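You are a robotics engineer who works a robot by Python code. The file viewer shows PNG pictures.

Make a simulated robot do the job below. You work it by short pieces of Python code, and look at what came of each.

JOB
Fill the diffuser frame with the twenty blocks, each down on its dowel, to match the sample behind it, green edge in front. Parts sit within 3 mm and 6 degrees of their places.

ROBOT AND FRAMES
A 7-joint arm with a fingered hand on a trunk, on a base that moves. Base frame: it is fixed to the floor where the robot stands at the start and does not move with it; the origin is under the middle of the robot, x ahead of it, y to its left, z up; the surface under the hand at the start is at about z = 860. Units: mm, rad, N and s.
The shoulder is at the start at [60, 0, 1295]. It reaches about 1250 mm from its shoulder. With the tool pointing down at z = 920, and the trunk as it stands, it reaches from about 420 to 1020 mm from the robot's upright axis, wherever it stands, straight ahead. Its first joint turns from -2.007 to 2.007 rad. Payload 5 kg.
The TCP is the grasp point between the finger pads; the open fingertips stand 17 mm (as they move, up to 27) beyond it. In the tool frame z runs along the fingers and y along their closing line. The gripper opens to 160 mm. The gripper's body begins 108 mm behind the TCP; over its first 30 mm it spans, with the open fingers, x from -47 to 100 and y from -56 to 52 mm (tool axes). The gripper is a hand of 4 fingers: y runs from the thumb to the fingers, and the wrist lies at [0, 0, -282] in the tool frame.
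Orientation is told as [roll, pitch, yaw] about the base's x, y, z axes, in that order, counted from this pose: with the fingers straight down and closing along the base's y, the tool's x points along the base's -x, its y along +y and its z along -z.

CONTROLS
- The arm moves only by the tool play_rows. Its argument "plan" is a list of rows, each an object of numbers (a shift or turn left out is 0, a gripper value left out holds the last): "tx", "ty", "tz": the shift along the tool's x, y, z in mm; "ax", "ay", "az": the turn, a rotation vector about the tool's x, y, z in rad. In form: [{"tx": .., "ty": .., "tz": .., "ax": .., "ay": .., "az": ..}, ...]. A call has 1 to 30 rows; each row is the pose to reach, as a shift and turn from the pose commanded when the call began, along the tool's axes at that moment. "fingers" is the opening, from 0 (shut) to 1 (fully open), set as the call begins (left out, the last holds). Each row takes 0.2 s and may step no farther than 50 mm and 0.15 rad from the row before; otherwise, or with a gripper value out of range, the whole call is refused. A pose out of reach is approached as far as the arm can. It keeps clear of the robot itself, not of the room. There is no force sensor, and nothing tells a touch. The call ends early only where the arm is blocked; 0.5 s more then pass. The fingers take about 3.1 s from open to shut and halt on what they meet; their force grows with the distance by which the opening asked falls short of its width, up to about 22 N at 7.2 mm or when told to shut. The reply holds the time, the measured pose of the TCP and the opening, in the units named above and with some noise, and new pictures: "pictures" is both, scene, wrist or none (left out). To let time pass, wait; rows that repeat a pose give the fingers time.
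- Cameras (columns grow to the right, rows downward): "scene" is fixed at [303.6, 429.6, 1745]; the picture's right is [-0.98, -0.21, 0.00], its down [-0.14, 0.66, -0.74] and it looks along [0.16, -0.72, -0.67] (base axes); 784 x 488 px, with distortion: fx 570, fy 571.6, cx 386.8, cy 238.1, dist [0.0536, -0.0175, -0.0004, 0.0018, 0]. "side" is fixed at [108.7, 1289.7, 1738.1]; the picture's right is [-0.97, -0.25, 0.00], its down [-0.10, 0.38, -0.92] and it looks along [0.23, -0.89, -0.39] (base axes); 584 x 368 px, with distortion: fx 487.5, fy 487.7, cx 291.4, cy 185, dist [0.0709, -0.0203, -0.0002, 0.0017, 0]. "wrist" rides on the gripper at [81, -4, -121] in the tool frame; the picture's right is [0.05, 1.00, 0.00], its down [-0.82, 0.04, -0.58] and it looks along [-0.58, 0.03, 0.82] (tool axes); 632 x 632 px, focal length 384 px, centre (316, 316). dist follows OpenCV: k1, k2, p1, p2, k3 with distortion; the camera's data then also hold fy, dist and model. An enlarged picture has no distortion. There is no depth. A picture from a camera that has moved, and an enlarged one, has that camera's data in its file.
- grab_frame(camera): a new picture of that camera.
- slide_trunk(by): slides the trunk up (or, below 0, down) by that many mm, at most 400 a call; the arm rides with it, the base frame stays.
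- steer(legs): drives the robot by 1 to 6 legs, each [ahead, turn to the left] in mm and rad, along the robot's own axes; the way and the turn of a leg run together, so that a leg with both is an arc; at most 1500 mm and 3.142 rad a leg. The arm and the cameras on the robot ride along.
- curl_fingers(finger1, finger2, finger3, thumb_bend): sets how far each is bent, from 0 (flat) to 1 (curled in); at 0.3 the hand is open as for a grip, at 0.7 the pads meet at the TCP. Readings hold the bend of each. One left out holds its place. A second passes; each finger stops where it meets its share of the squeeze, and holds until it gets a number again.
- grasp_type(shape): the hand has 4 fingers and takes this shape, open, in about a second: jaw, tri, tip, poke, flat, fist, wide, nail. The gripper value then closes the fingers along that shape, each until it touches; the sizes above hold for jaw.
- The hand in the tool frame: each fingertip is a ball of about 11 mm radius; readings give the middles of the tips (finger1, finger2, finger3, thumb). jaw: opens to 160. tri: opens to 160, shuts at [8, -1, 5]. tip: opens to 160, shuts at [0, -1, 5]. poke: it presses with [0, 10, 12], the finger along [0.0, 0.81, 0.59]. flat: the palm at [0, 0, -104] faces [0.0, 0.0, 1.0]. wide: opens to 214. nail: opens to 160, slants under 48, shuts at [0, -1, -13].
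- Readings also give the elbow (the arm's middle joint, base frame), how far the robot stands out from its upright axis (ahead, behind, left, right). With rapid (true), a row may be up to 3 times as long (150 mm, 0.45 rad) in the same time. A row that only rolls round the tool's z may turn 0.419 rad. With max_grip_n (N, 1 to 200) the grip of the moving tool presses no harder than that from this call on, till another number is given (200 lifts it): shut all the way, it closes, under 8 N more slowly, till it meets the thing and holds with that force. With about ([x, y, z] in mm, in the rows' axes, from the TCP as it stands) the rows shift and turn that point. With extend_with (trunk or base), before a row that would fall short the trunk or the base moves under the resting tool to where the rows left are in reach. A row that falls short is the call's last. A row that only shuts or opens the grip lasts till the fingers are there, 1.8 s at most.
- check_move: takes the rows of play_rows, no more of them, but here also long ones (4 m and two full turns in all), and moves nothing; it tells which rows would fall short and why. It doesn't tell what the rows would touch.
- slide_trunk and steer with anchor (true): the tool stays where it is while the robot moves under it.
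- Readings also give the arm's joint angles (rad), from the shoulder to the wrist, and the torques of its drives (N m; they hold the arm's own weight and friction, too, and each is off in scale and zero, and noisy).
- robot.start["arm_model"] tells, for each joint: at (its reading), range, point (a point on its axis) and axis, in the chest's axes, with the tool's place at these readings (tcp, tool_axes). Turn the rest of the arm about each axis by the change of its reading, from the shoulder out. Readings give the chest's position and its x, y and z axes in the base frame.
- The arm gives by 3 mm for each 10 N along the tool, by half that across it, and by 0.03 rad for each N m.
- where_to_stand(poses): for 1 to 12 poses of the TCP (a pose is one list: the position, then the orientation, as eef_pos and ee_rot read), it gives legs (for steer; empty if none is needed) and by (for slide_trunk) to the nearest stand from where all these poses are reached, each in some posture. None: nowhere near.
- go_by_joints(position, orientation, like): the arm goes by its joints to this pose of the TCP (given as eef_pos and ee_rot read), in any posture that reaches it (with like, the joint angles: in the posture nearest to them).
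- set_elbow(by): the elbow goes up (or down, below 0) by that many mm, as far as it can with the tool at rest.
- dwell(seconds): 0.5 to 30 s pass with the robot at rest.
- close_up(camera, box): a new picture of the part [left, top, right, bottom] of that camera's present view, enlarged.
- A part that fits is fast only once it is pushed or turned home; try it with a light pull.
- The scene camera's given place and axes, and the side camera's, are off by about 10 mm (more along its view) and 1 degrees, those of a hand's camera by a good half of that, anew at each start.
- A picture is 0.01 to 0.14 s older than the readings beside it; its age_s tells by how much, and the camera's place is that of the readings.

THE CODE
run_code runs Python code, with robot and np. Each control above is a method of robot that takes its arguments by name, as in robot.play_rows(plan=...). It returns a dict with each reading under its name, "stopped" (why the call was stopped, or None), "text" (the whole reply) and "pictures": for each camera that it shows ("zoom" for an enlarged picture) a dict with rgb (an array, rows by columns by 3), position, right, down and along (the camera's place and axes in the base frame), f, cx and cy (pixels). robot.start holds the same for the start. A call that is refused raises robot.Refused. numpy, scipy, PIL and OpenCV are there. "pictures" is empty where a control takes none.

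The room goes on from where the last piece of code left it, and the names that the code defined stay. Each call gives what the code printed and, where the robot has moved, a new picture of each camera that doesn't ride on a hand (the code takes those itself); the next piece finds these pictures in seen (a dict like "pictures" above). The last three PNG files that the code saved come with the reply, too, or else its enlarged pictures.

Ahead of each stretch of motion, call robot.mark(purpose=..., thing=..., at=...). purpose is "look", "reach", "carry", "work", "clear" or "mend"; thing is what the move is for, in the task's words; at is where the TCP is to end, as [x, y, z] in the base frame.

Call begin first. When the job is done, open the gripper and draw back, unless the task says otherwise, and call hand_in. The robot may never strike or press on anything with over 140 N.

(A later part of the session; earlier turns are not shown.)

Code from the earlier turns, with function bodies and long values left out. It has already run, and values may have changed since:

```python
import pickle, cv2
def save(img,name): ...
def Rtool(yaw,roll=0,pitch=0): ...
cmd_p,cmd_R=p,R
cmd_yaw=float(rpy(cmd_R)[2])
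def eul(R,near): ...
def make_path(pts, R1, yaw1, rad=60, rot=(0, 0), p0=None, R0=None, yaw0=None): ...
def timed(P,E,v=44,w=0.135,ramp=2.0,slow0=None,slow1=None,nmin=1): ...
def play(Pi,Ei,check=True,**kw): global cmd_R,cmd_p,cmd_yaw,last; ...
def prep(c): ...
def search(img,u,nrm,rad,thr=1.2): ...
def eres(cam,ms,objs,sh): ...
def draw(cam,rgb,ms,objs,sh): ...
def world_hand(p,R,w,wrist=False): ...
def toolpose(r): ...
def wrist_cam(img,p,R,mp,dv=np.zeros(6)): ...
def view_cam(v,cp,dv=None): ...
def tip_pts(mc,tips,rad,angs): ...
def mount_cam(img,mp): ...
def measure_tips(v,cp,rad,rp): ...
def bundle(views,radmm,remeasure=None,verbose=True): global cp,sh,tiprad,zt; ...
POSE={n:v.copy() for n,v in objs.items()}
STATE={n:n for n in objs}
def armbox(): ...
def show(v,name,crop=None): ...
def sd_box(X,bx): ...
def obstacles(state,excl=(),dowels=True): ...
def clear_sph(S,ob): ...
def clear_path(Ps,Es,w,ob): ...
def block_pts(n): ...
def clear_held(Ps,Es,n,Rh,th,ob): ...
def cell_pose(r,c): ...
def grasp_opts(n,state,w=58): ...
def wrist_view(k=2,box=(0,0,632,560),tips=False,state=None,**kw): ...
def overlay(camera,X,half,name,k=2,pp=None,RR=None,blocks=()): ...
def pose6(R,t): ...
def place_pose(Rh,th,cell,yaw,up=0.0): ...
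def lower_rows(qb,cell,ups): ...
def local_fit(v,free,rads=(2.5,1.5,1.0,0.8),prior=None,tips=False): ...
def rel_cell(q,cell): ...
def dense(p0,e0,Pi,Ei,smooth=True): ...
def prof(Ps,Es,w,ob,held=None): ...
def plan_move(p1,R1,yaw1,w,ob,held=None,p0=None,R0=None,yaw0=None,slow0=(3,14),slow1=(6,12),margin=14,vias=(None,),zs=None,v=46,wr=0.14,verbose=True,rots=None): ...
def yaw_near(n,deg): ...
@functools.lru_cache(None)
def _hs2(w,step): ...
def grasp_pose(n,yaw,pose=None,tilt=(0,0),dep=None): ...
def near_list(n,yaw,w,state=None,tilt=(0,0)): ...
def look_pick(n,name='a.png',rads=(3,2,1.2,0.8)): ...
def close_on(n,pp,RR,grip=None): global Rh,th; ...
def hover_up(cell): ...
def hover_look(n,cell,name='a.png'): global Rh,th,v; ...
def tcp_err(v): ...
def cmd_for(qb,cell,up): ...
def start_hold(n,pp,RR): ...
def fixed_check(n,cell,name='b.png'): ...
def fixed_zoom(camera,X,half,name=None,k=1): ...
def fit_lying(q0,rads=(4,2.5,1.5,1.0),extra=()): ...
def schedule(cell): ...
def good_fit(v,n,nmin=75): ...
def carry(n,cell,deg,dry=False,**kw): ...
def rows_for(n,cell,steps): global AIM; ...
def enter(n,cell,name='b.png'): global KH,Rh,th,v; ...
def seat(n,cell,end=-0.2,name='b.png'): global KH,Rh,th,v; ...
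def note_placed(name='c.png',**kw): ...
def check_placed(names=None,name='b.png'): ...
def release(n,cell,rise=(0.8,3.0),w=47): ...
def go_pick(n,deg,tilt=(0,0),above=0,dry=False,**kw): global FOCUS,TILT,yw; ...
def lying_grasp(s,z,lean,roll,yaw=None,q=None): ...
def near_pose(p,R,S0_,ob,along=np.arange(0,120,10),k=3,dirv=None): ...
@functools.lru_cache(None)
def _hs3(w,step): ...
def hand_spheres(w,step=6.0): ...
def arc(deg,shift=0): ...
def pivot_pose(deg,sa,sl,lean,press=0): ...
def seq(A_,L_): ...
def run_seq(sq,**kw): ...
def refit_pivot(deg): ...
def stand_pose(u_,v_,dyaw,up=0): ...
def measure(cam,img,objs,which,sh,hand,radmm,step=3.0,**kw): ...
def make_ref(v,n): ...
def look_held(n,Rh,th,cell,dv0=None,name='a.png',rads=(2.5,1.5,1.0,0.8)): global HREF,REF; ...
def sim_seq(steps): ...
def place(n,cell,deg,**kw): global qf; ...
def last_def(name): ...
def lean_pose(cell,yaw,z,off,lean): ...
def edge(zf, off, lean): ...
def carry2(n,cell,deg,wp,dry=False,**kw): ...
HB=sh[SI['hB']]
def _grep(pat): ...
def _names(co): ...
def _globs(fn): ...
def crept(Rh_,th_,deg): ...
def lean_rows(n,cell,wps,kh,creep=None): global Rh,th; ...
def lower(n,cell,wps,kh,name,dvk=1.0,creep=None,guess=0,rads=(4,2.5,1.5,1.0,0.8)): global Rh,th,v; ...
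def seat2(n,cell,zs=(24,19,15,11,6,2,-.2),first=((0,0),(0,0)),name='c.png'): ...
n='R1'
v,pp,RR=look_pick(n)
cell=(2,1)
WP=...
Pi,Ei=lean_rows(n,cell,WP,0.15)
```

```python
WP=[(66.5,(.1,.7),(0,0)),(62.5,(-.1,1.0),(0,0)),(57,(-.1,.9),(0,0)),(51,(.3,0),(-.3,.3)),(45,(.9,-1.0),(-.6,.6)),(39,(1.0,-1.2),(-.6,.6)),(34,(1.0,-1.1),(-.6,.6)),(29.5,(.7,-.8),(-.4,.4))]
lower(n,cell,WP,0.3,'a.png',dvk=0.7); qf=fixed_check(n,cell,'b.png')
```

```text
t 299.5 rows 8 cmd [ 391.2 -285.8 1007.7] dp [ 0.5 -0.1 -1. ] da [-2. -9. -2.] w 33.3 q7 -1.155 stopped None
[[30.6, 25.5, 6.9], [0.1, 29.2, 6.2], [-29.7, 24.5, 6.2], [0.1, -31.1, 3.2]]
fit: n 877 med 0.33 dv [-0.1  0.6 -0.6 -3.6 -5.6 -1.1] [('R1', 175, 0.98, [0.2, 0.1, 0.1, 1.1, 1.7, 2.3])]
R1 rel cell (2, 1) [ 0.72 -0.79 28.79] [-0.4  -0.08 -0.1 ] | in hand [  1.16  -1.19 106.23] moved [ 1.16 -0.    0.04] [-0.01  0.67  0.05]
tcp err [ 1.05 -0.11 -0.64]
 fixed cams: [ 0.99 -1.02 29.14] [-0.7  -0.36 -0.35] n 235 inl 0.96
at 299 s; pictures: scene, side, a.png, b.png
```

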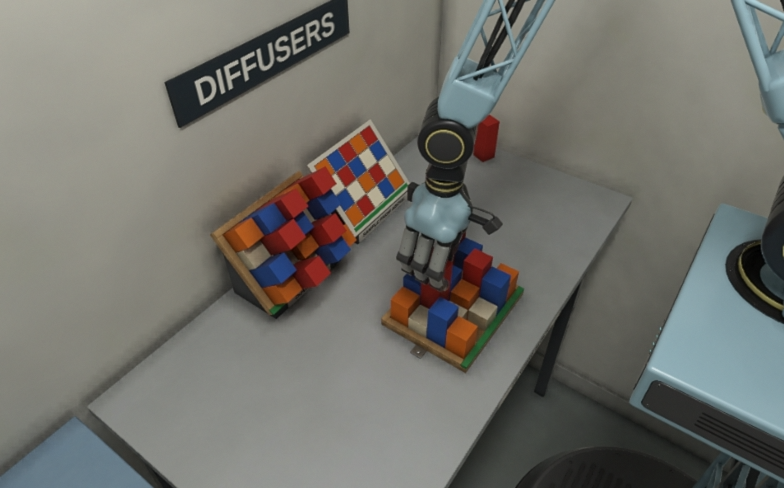

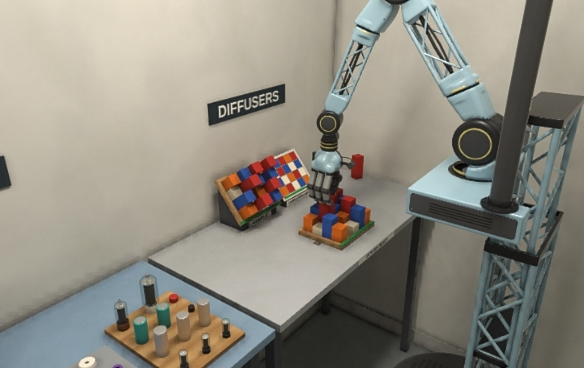

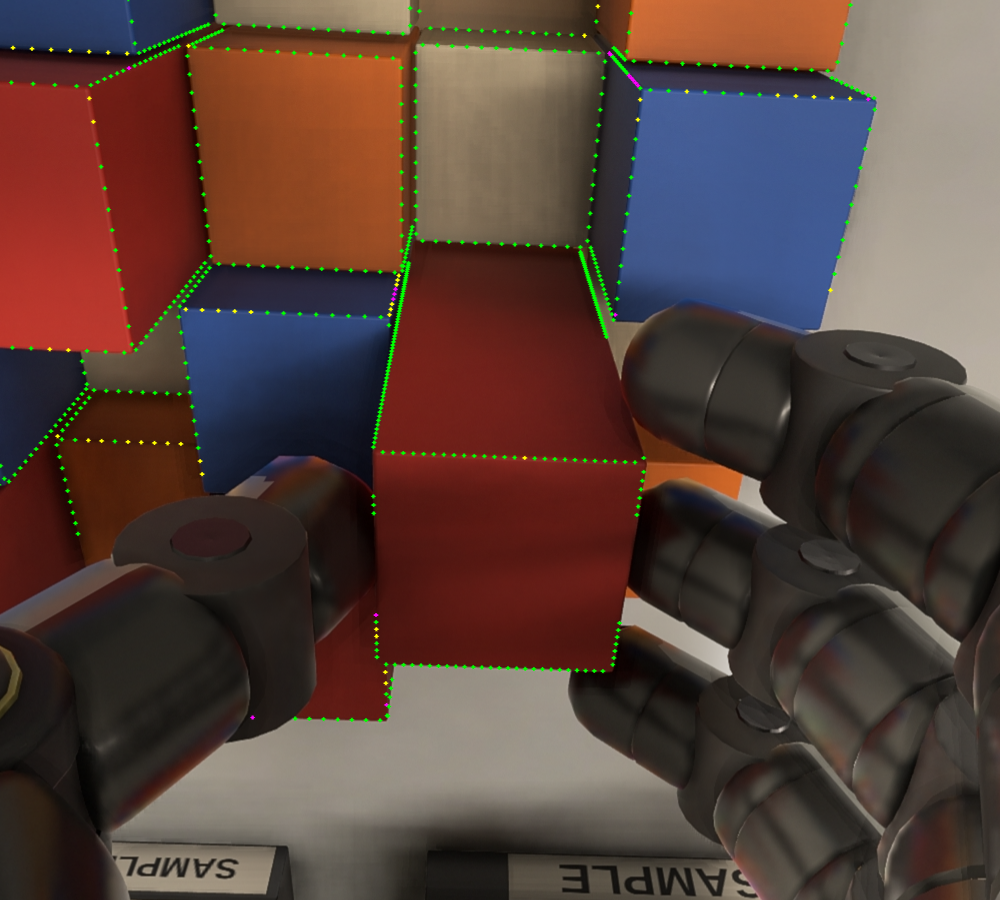

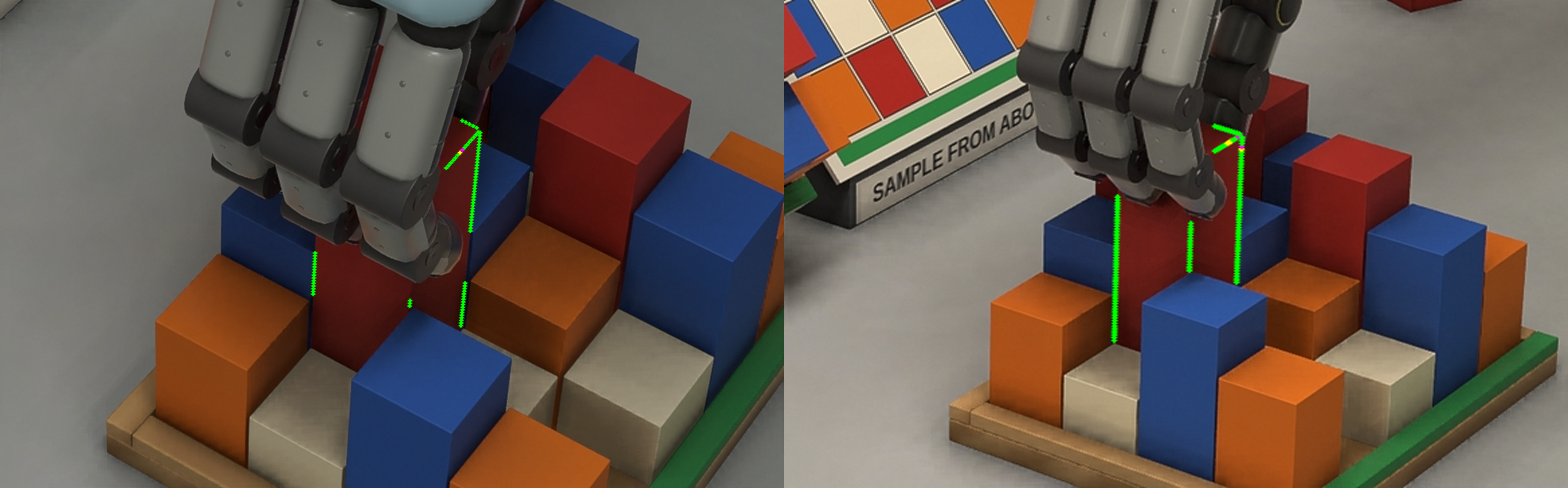

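```python
pf,Rq,ya=lean_pose(cell,POSE[STATE[n]][5],0,(0,0),(0,0)); cl_=[clear_path([pf],[eul(Rq,ya)],w_,obstacles(STATE,(n,))) for w_ in (38,47)]; print(np.degrees(eul(Rq,ya)).round(1),cl_)
assert min(c_[0] for c_ in cl_)>1
seat2(n,cell,first=((.2,-.2),(-.1,.1)))
```

```text
[  0.4  -0.4 -22.8] [(2.5, 'B4', 0), (2.5, 'B4', 0)]
t 301.2 rows 7 cmd [ 391.  -285.6  978.3] dp [1.  1.3 0.3] da [ 0. -0.  0.] w 33.4 q7 -1.145 stopped None
[[30.6, 25.5, 6.9], [0.1, 29.2, 6.2], [-29.7, 24.5, 6.2], [0.1, -31.1, 3.2]]
fit: n 794 med 0.41 dv [ 1.  -0.2  0.1  0.3 -1.2 -1.6] [('R1', 144, 0.95, [0.2, 0.1, 0.2, 1.4, 2.1, 2.6])]
R1 rel cell (2, 1) [0.84 0.27 0.28] [ 0.1  -0.22 -0.04] | in hand [  0.51  -1.18 106.04] moved [-0.65  0.   -0.19] [-0.02 -0.35 -0.02]
tcp err [ 1.2  -0.11  0.1 ]
at 301 s; pictures: scene, side, c.png
```

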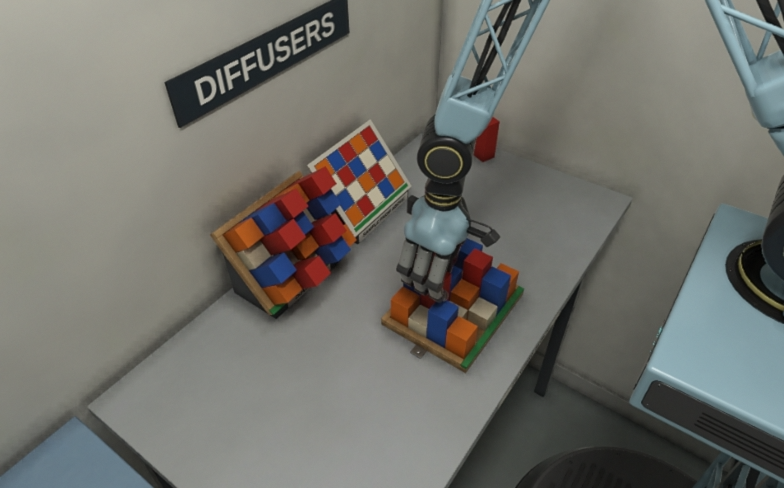

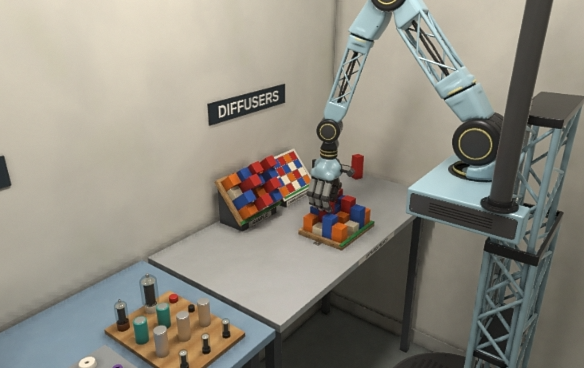

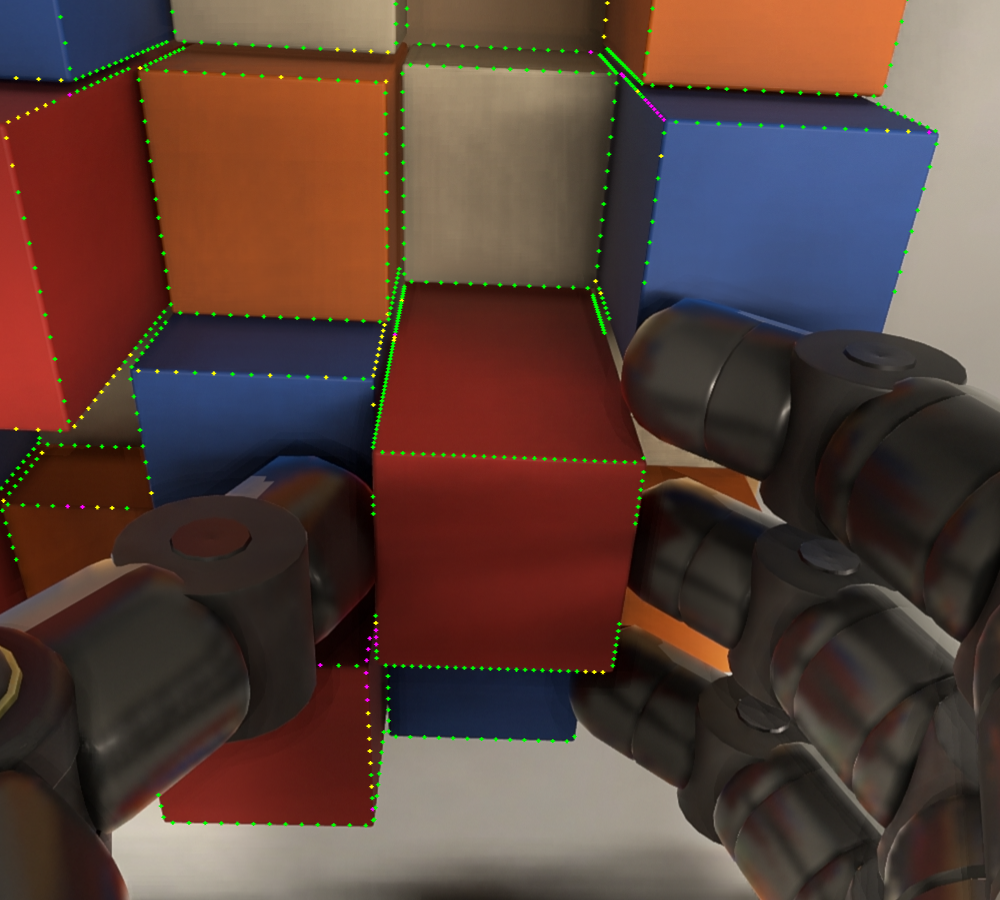

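```python
ob_=obstacles(STATE)
for k_ in ob_:
    if k_.startswith('wall'): print(k_,[round(float(sd_box(np.array([[*POSE['R2'][:2],z_]]),ob_[k_])[0]),1) for z_ in (970,1100,1250,1400)])
for d_ in (-45,-135,45):
    for t_ in ((0,0),(.04,0),(-.04,0)): print(d_,t_,near_list('R2',yaw_near('R2',d_),52,tilt=t_)[:2])
S_=hand_spheres(52)[0]; print(S_[:,:3].min(0),S_[:,:3].max(0)); 
for z0_ in range(-340,20,40):
    m_=(S_[:,2]>=z0_)&(S_[:,2]<z0_+40)
    if m_.any(): print(z0_,(S_[m_,:2]-S_[m_,3:]).min(0).round(0),(S_[m_,:2]+S_[m_,3:]).max(0).round(0))
r_=robot.close_up(camera='scene',box=[400,60,640,240])
```

```text
wallB [209.6, 209.6, 209.6, 209.6]
wallR [98.2, 98.2, 98.2, 98.2]
-45 (0, 0) [('wallR', (17.4, 0)), ('wallB', (141.1, 192))]
-45 (0.04, 0) [('wallR', (19.7, 192)), ('wallB', (140.2, 192))]
-45 (-0.04, 0) [('wallR', (15.2, 0)), ('wallB', (142.0, 192))]
-135 (0, 0) [('wallR', (29.7, 0)), ('wallB', (122.1, 192))]
-135 (0.04, 0) [('wallR', (28.8, 0)), ('wallB', (119.9, 0))]
-135 (-0.04, 0) [('wallR', (30.6, 0)), ('wallB', (124.4, 192))]
45 (0, 0) [('wallR', (-2.7, 0)), ('wallB', (128.8, 192))]
45 (0.04, 0) [('wallR', (-0.7, 0)), ('wallB', (131.0, 0))]
45 (-0.04, 0) [('wallR', (-4.7, 0)), ('wallB', (126.6, 192))]
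[ -52.   -79.1 -282. ] [87.    73.425 16.   ]
-300 [-58. -58.] [58. 58.]
-260 [-38. -38.] [38. 38.]
-220 [-38. -38.] [38. 38.]
-180 [-69. -59.] [51. 56.]
-140 [-49. -59.] [106.  56.]
-100 [-44. -81.] [44. 76.]
-60 [-44. -85.] [44. 79.]
-20 [-44. -66.] [44. 70.]
at 301 s; pictures: 1453_zoom.png
```

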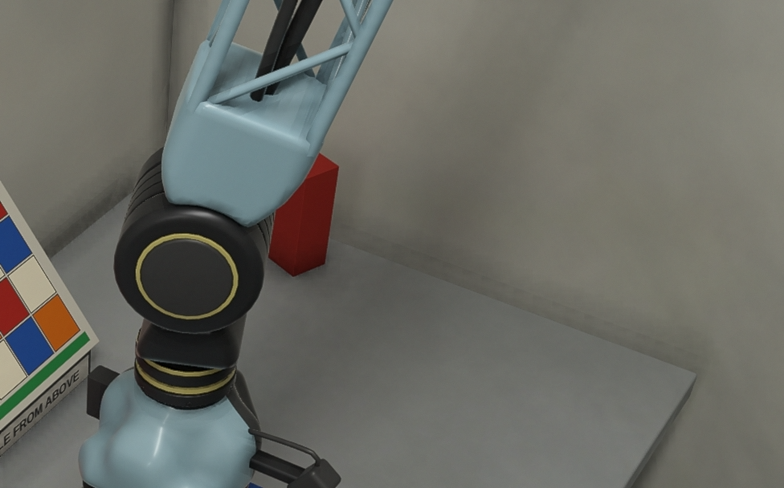

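```python
release(n,cell); n='R2'; go_pick(n,-45); v,pp,RR=look_pick(n); note_placed(); print(schedule((0,1)))
```

```text
t 302.7 rows 2 cmd [ 391.  -285.6  981.3] dp [-0.2 -1.8 -1.5] da [ 0. -0.  0.] w 48.3 q7 -1.147 stopped None
plan rows 19 zc 1030 (90, 90) None 0.0 ends 4.9 4.6 mid (23.8, 'R1')
t 306.9 rows 19 cmd [ 355.9 -850.1  965.8] dp [ 0.5 -1.  -1.8] da [3. 0. 3.] w 52.6 q7 -1.672 stopped None
fit: n 274 med 0.17 dv [ 0.2  0.1 -0.3  1.1 -1.9 -0.3] [('R2', 274, 1.0, [0.7, 0.7, 0.0, 0.1, 0.1, 4.5])]
R2 moved [-0.82 -0.33] 0.39 top in tool [ 0.53 -1.29 -3.61] yaw err 0.41
 placed W1 (0, 2) [-0.04  0.2   0.06] yaw 0.13 n 230 inl 0.98
 placed W3 (1, 1) [0.22 0.1  0.  ] yaw 0.34 n 43 inl 1.0
 placed W4 (1, 4) [0. 0. 0.] yaw 0.0 n 0 inl 1.0
 placed W5 (2, 3) [0. 0. 0.] yaw 0.0 n 0 inl 1.0
 placed W2 (2, 0) [-0.19 -0.11  0.11] yaw 0.33 n 146 inl 0.96
 placed O1 (0, 0) [-0.17 -0.28  0.22] yaw 0.25 n 307 inl 0.99
 placed O4 (1, 2) [0.32 0.21 0.21] yaw -0.31 n 203 inl 0.97
 placed O2 (3, 0) [ 0.16 -0.55 -0.01] yaw 0.48 n 254 inl 1.0
 placed O5 (3, 3) [0.25 0.03 0.19] yaw 0.38 n 28 inl 1.0
 placed O3 (0, 4) [ 0.28 -0.38 -0.04] yaw 0.58 n 125 inl 0.99
 placed B5 (0, 3) [ 0.3  -0.19  0.04] yaw 0.25 n 330 inl 0.99
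 placed B4 (1, 0) [-0.18 -0.26  0.22] yaw 0.66 n 307 inl 0.86
 placed B1 (2, 4) [0.08 0.5  0.37] yaw 0.58 n 134 inl 0.99
 placed B2 (2, 2) [-0.04 -0.77 -0.06] yaw -0.0 n 114 inl 0.79
 placed B3 (3, 1) [-0.04 -0.26 -0.15] yaw -0.27 n 144 inl 0.89
 placed R3 (3, 4) [-0.22 -0.48  0.17] yaw 0.59 n 234 inl 1.0
 placed R5 (1, 3) [0.28 0.09 0.28] yaw -0.0 n 276 inl 0.99
 placed R4 (3, 2) [-0.18 -0.07  0.22] yaw 0.41 n 199 inl 0.99
 placed R1 (2, 1) [0.35 0.04 0.3 ] yaw -0.01 n 312 inl 1.0
[(np.float64(84.20041719058713), array([-1.9,  0. ,  0. ]), 2.6, ['B4']), (np.float64(59.20189587320793), array([-1.3, -2.2,  0. ]), 2.6, ['O1', 'O4']), (np.float64(34.44082602910821), array([0. , 0.3, 0. ]), 0.99, ['W1', 'W3'])]
at 307 s; pictures: scene, side, a.png, c.png
```

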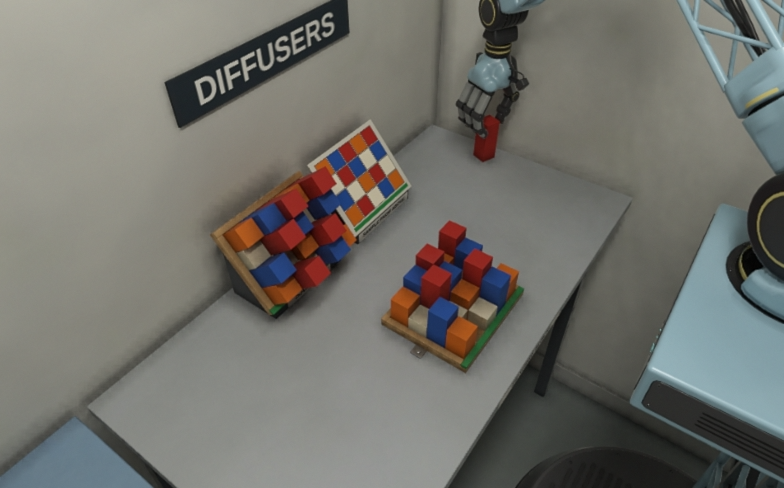

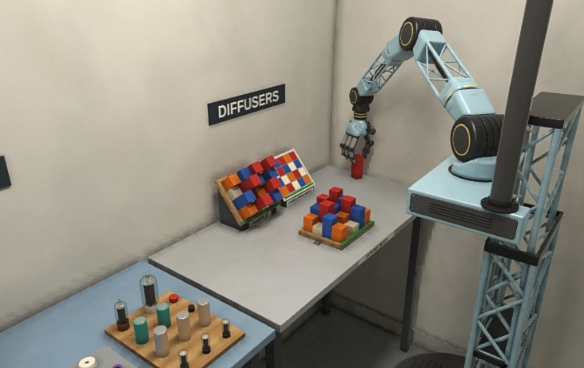

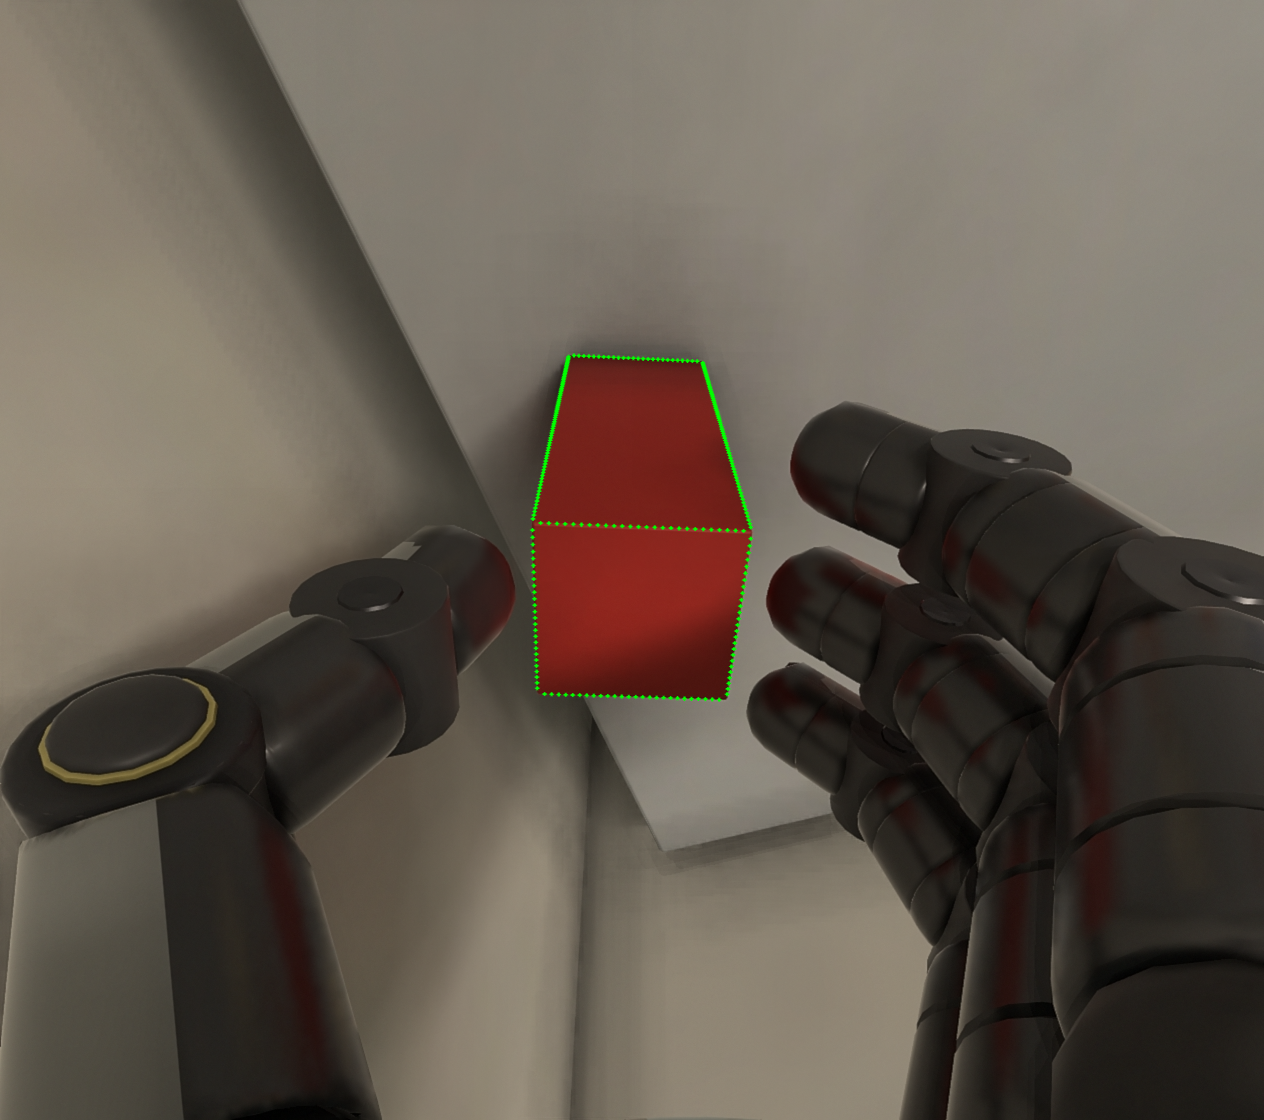

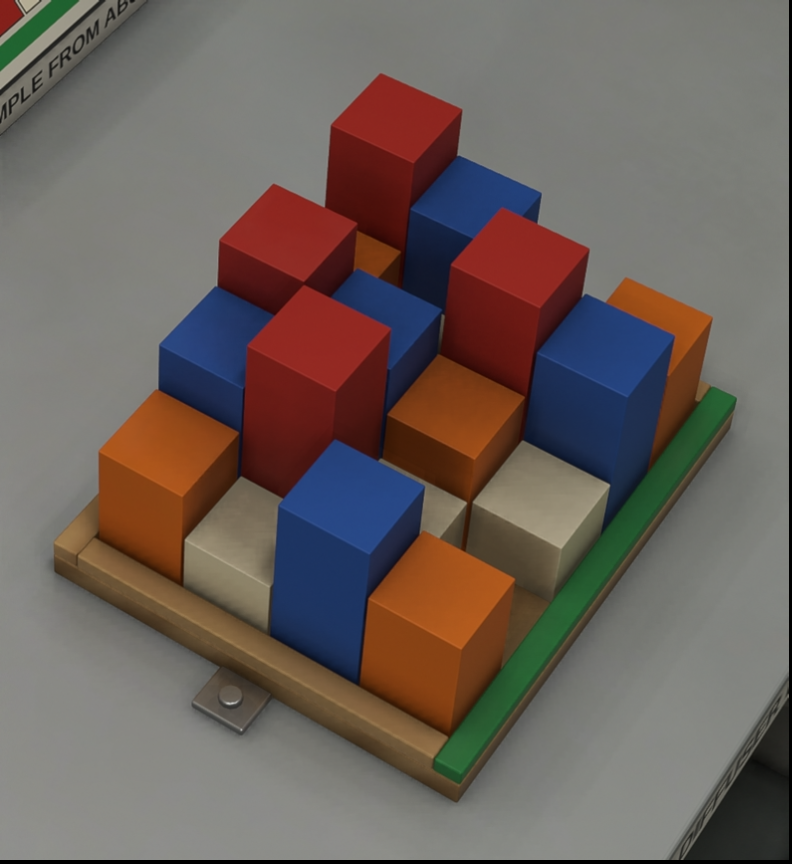

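```python
cell=(0,1)
close_on(n,pp,RR); carry2(n,cell,-22,(HB+8,(-2.2,-1.5),(0,0))); hover_look(n,cell); qf=fixed_check(n,cell,None)
assert np.linalg.norm((qf-POSE[STATE[n]])[:3])<1.2
WP=[(88,(-2.2,-1.8),(0,0)),(81,(-2.2,-2),(0,0)),(72,(-1.9,-2.3),(0,0)),(64,(-1.7,-2.3),(0,0)),(57,(-1.6,-2.1),(0,-.1)),(51,(-1.5,-.5),(0,-.5)),(45,(-1.4,1.0),(0,-.9)),(39,(-1.3,1.3),(0,-.9)),(34,(-1.2,1.2),(0,-.8)),(29.5,(-.9,.7),(0,-.5))]
lower(n,cell,WP,0.2,'b.png',dvk=0.5); qf=fixed_check(n,cell,'c.png')
```

```text
t 307.9 rows 3 cmd [ 354.8 -850.4  966.4] dp [ 0.8 -2.   0.4] da [ 3. -1.  3.] w 37.8 q7 -1.679 stopped None
[[30.1, 27.9, 6.2], [0.2, 29.8, 7.6], [-30.3, 28.5, 6.4], [-0.6, -32.2, 4.8]]
hand clearance at the seat (2.4, 'B4', 0)
plan rows 22 zc 1107 (90, 90) None 0.0 ends 17.5 9.1 mid (19.5, 'R5')
t 312.8 rows 22 cmd [ 312.2 -255.6 1069.9] dp [ 0.5 -1.  -0.3] da [-2.  2.  0.] w 34.0 q7 -1.121 stopped None
[[29.9, 24.7, 5.8], [0.3, 27.5, 7.2], [-30.3, 25.7, 6.5], [-0.6, -32.2, 4.8]]
fit: n 853 med 0.37 dv [ 0.3  0.  -0.9 -2.1  0.6  0.8] [('R2', 224, 0.82, [0.1, 0.1, 0.2, 1.2, 1.3, 3.0])]
R2 rel cell (0, 1) [-1.76 -3.89 89.74] [-0.27 -0.14  0.5 ] | in hand [ -0.59  -1.56 107.17] moved [-0.59 -1.75  1.29] [ 0.14 -0.13 -0.45]
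 fixed cams: [-1.81 -3.88 89.94] [-0.37 -0.1   0.  ] n 426 inl 0.99
t 315.3 rows 10 cmd [ 314.2 -253.4 1008.7] dp [ 0.3 -1.  -0.6] da [-3.  1.  0.] w 33.0 q7 -1.026 stopped None
[[29.8, 23.9, 5.7], [-0.3, 29.3, 6.5], [-30.6, 24.5, 5.5], [0.4, -30.7, 4.3]]
fit: n 825 med 0.4 dv [ 0.8  0.2 -1.1 -2.9  1.4 -0.8] [('R2', 212, 0.94, [0.1, 0.1, 0.2, 1.1, 1.0, 2.3])]
R2 rel cell (0, 1) [-1.29 -0.13 28.74] [-0.15  0.24 -0.21] | in hand [ -0.07  -1.99 106.83] moved [ 0.52 -0.43 -0.34] [0.53 0.22 0.14]
tcp err [ 0.55 -0.38 -1.08]
 fixed cams: [-1.46  0.43 28.9 ] [ 0.19  0.16 -0.44] n 329 inl 0.99
at 315 s; pictures: scene, side, a.png, b.png, c.png
```

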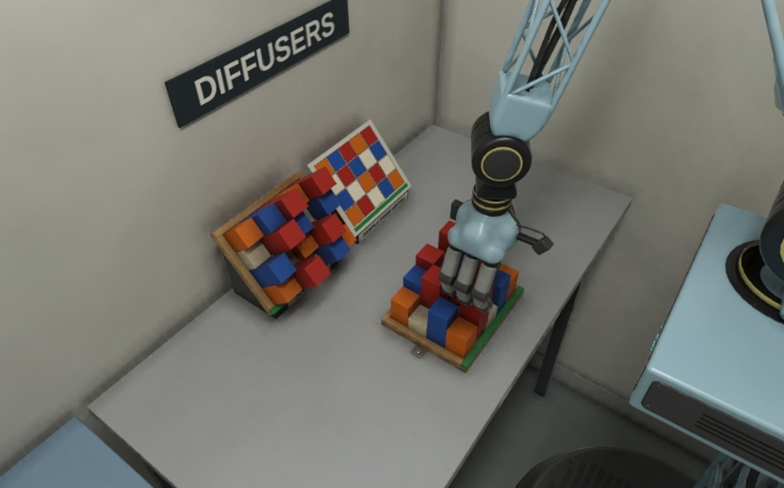

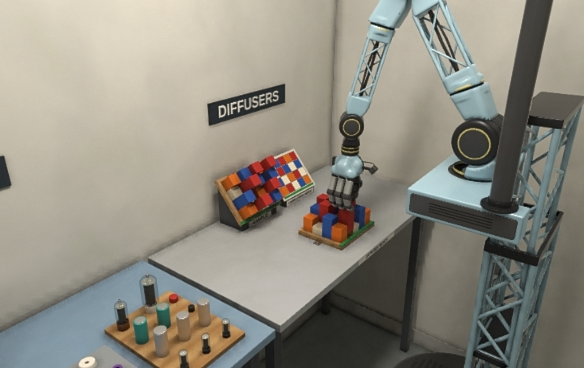

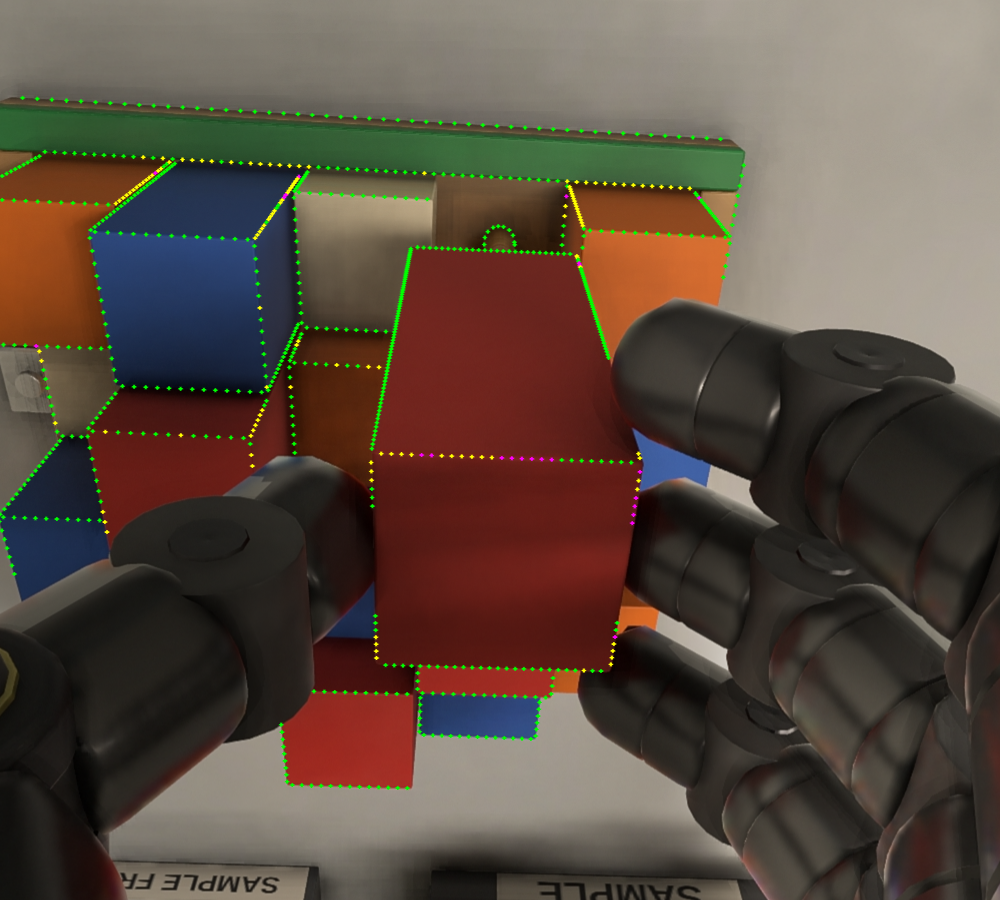

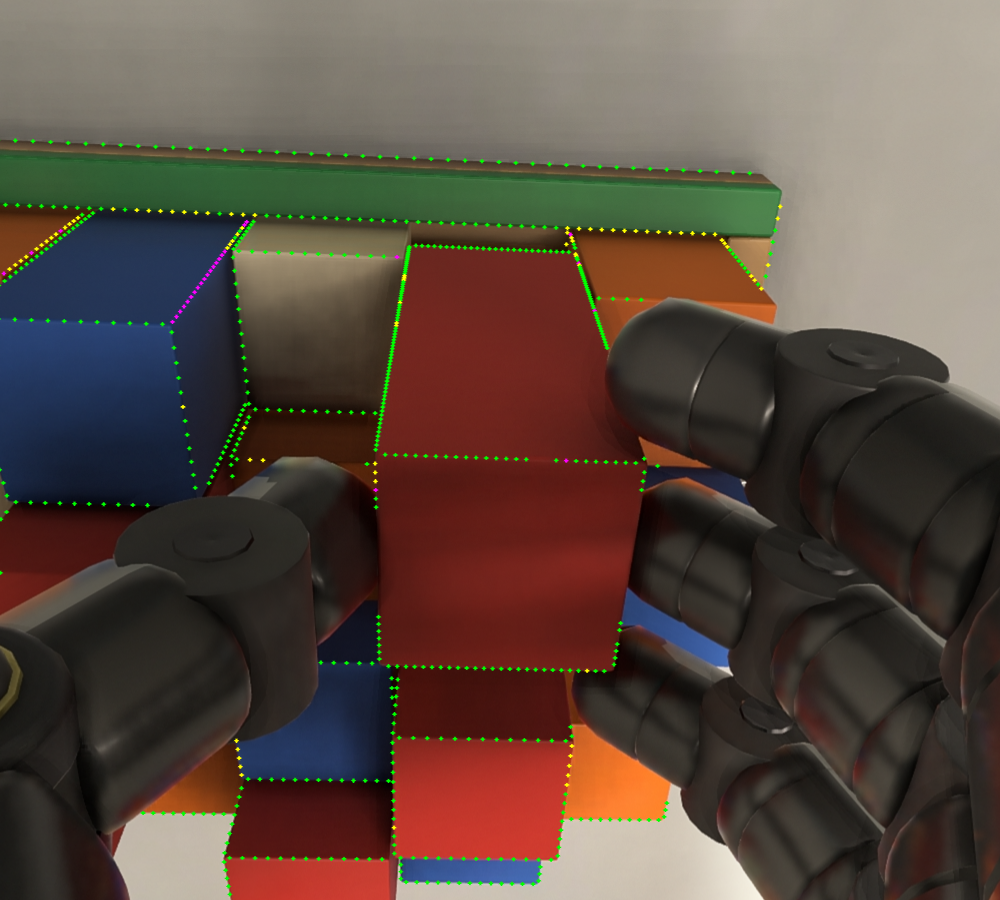

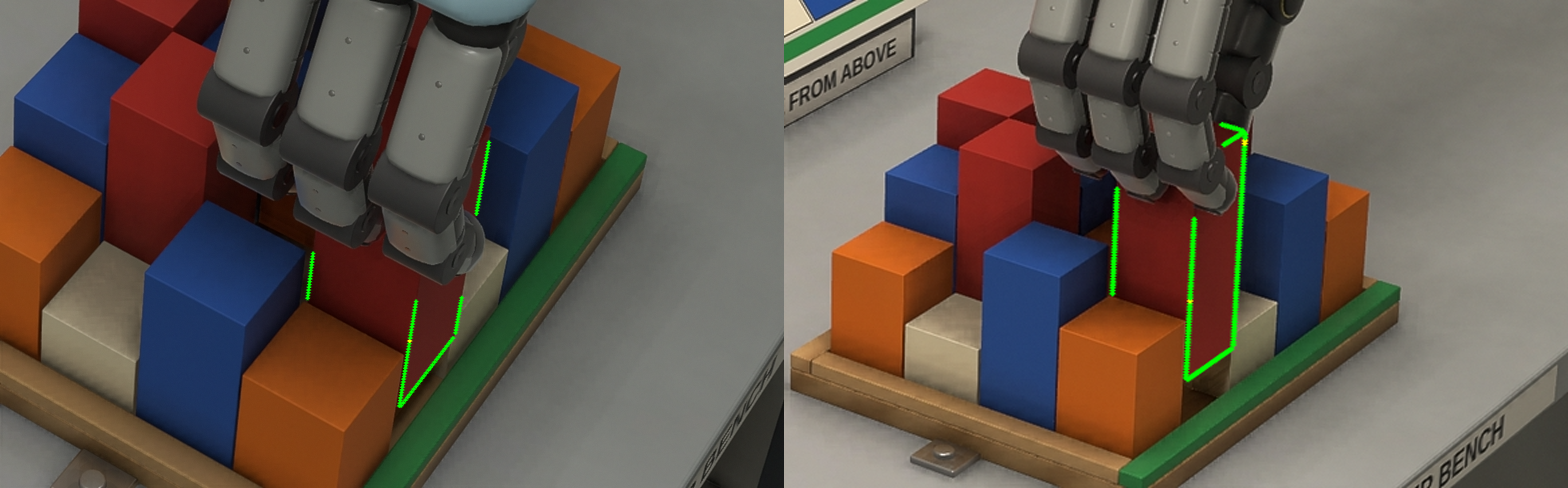

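```python
pf,Rq,ya=lean_pose(cell,POSE[STATE[n]][5],0,(0,0),(0,0)); cl_=[clear_path([pf],[eul(Rq,ya)],w_,obstacles(STATE,(n,))) for w_ in (38,47)]; print(np.degrees(eul(Rq,ya)).round(1),cl_)
assert min(c_[0] for c_ in cl_)>1
seat2(n,cell,first=((-.2,0),(0,0)))
```

```text
[  1.   -0.1 -22.9] [(3.7, 'B4', 0), (3.7, 'B4', 0)]
t 317.2 rows 7 cmd [ 315.  -254.   979.1] dp [ 0.4  0.4 -0.2] da [ 1. -4. -3.] w 34.1 q7 -0.997 stopped None
[[29.8, 23.9, 5.7], [-0.6, 28.0, 7.8], [-30.3, 25.6, 5.7], [0.4, -30.7, 4.3]]
fit: n 759 med 0.4 dv [ 0.  -0.7 -0.  -0.  -2.7 -3.7] [('R2', 181, 0.85, [0.2, 0.1, 0.2, 1.3, 1.9, 2.7])]
R2 rel cell (0, 1) [-0.6  -0.14  0.42] [ 0.16  0.38 -0.16] | in hand [  1.04  -2.01 106.62] moved [ 1.11 -0.02 -0.21] [-0.01  0.53 -0.02]
tcp err [ 0.59 -0.7   0.  ]
at 317 s; pictures: scene, side, c.png
```

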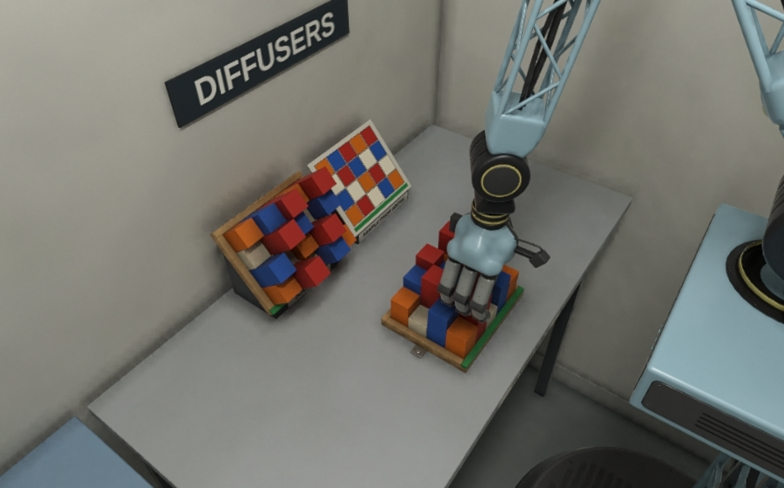

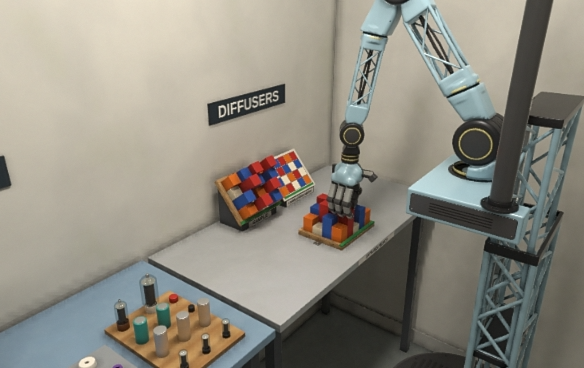

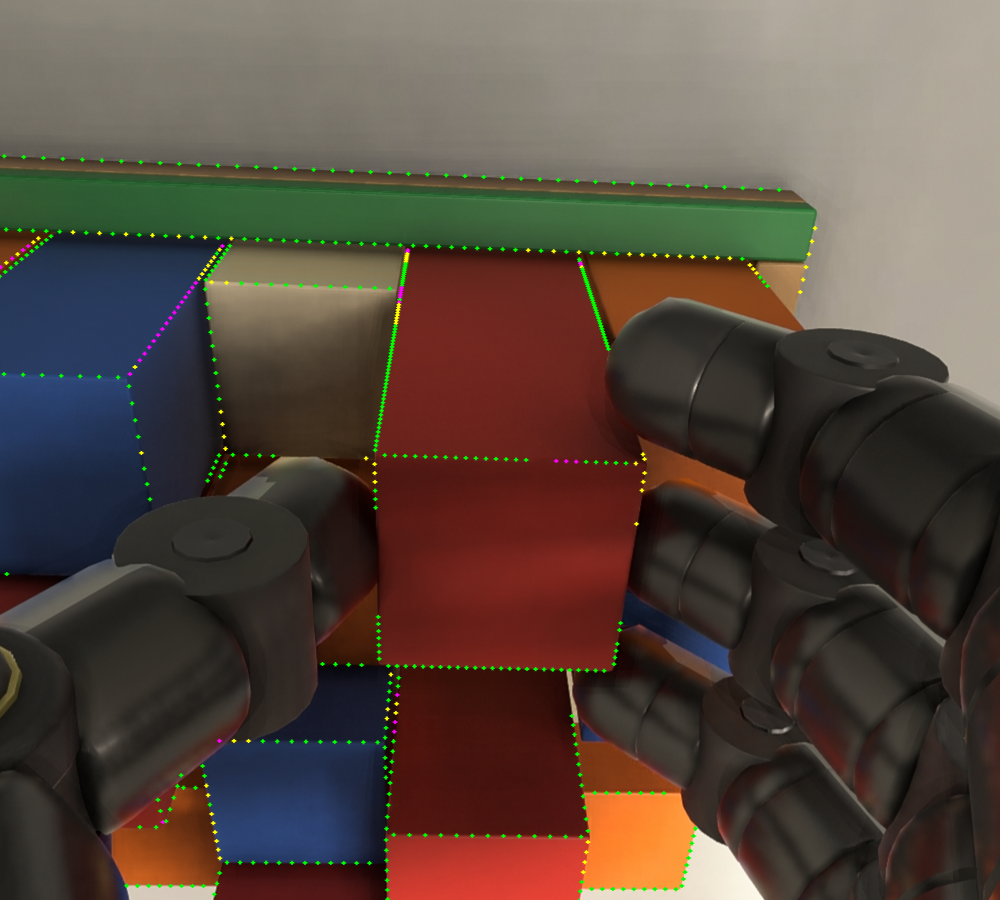

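```python
release(n,cell)
ya=POSE['F'][5]+np.round((np.radians(-22)-POSE['F'][5])/(np.pi/2))*np.pi/2
pe=cell_pose(0.8,3.0)[:3].copy(); pe[2]=1160
P_,E_=make_path([np.r_[cmd_p[:2],1075],pe],Rtool(ya),ya,rad=50,rot=(30,0))
Pi,Ei=timed(P_,E_,v=44,ramp=1.5)
print(np.round(Pi,0))
T_=np.r_[0,0.27+0.2*np.arange(len(Pi)+1)]; X_=np.r_[[cmd_p],[cmd_p],Pi]; ob_=obstacles(STATE)
WF=0.6; worst=[]
for t_ in np.arange(0,1.3,0.1):
    p_=np.array([np.interp(t_,T_,X_[:,j]) for j in range(3)]); worst.append((round(t_,1),clear_path([p_],[eul(cmd_R,cmd_yaw)],min(47+52*t_,160*WF),ob_)[:2]))
print(worst)
assert min(w_[1][0] for w_ in worst)>1.5
robot.mark(purpose='clear',thing='diffuser frame with the twenty blocks',at=[float(a) for a in pe])
play(Pi,Ei,fingers=WF); note_placed()
r_=robot.grab_frame(camera='wrist'); save(cv2.resize(r_['pictures']['wrist']['rgb'],(948,948),interpolation=cv2.INTER_CUBIC),'a.png')
```

```text
t 318.7 rows 2 cmd [ 315.  -254.   982.1] dp [-0.2  0.5 -1.2] da [ 1. -4. -3.] w 46.2 q7 -0.998 stopped None
[[ 315. -254.  996.]
 [ 315. -254. 1031.]
 [ 315. -262. 1068.]
 [ 315. -282. 1101.]
 [ 315. -309. 1128.]
 [ 314. -334. 1152.]
 [ 314. -343. 1160.]]
[(np.float64(0.0), (2.4, 'R2')), (np.float64(0.1), (4.9, 'R2')), (np.float64(0.2), (7.1, 'B4')), (np.float64(0.3), (9.2, 'B4')), (np.float64(0.4), (13.4, 'R2')), (np.float64(0.5), (17.7, 'R5')), (np.float64(0.6), (28.7, 'R5')), (np.float64(0.7), (42.3, 'R5')), (np.float64(0.8), (58.5, 'R5')), (np.float64(0.9), (75.1, 'R5')), (np.float64(1.0), (90.3, 'R5')), (np.float64(1.1), (105.1, 'R5')), (np.float64(1.2), (118.1, 'R5'))]
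t 320.5 rows 7 cmd [ 314.4 -342.5 1160. ] dp [ 0.3  0.4 -0.6] da [ 1. -4. -1.] w 93.8 q7 -1.468 stopped None
 placed W1 (0, 2) [-0.05 -0.14 -0.22] yaw -0.03 n 83 inl 0.98
 placed W3 (1, 1) [-0.    0.03 -0.06] yaw 0.37 n 10 inl 1.0
 placed W4 (1, 4) [0. 0. 0.] yaw 0.0 n 0 inl 1.0
 placed W5 (2, 3) [0. 0. 0.] yaw 0.0 n 0 inl 1.0
 placed W2 (2, 0) [-0.2  -0.1   0.12] yaw 0.33 n 146 inl 0.95
 placed O1 (0, 0) [-0.27  0.33  0.22] yaw -0.12 n 308 inl 1.0
 placed O4 (1, 2) [0.39 0.3  0.39] yaw 0.15 n 62 inl 1.0
 placed O2 (3, 0) [ 0.16 -0.54 -0.  ] yaw 0.48 n 254 inl 1.0
 placed O5 (3, 3) [0.27 0.03 0.22] yaw 0.24 n 28 inl 0.97
 placed O3 (0, 4) [ 0.28 -0.38 -0.04] yaw 0.6 n 124 inl 0.99
 placed B5 (0, 3) [ 0.32 -0.19  0.09] yaw -0.03 n 283 inl 0.9
 placed B4 (1, 0) [-0.17 -0.24  0.23] yaw 0.69 n 307 inl 0.94
 placed B1 (2, 4) [0.13 0.39 0.25] yaw 0.44 n 134 inl 0.99
 placed B2 (2, 2) [-0.01 -0.78 -0.06] yaw 0.01 n 108 inl 0.83
 placed B3 (3, 1) [-0.02 -0.27 -0.16] yaw -0.14 n 156 inl 0.9
 placed R3 (3, 4) [-0.21 -0.46  0.19] yaw 0.56 n 233 inl 0.99
 placed R5 (1, 3) [0.29 0.09 0.28] yaw -0.01 n 254 inl 0.99
 placed R4 (3, 2) [-0.17 -0.06  0.22] yaw 0.43 n 199 inl 1.0
 placed R1 (2, 1) [0.36 0.04 0.31] yaw -0.06 n 312 inl 1.0
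 placed R2 (0, 1) [-0.09  0.06  0.38] yaw -0.14 n 469 inl 0.99
at 320 s; pictures: scene, side, c.png, a.png
```

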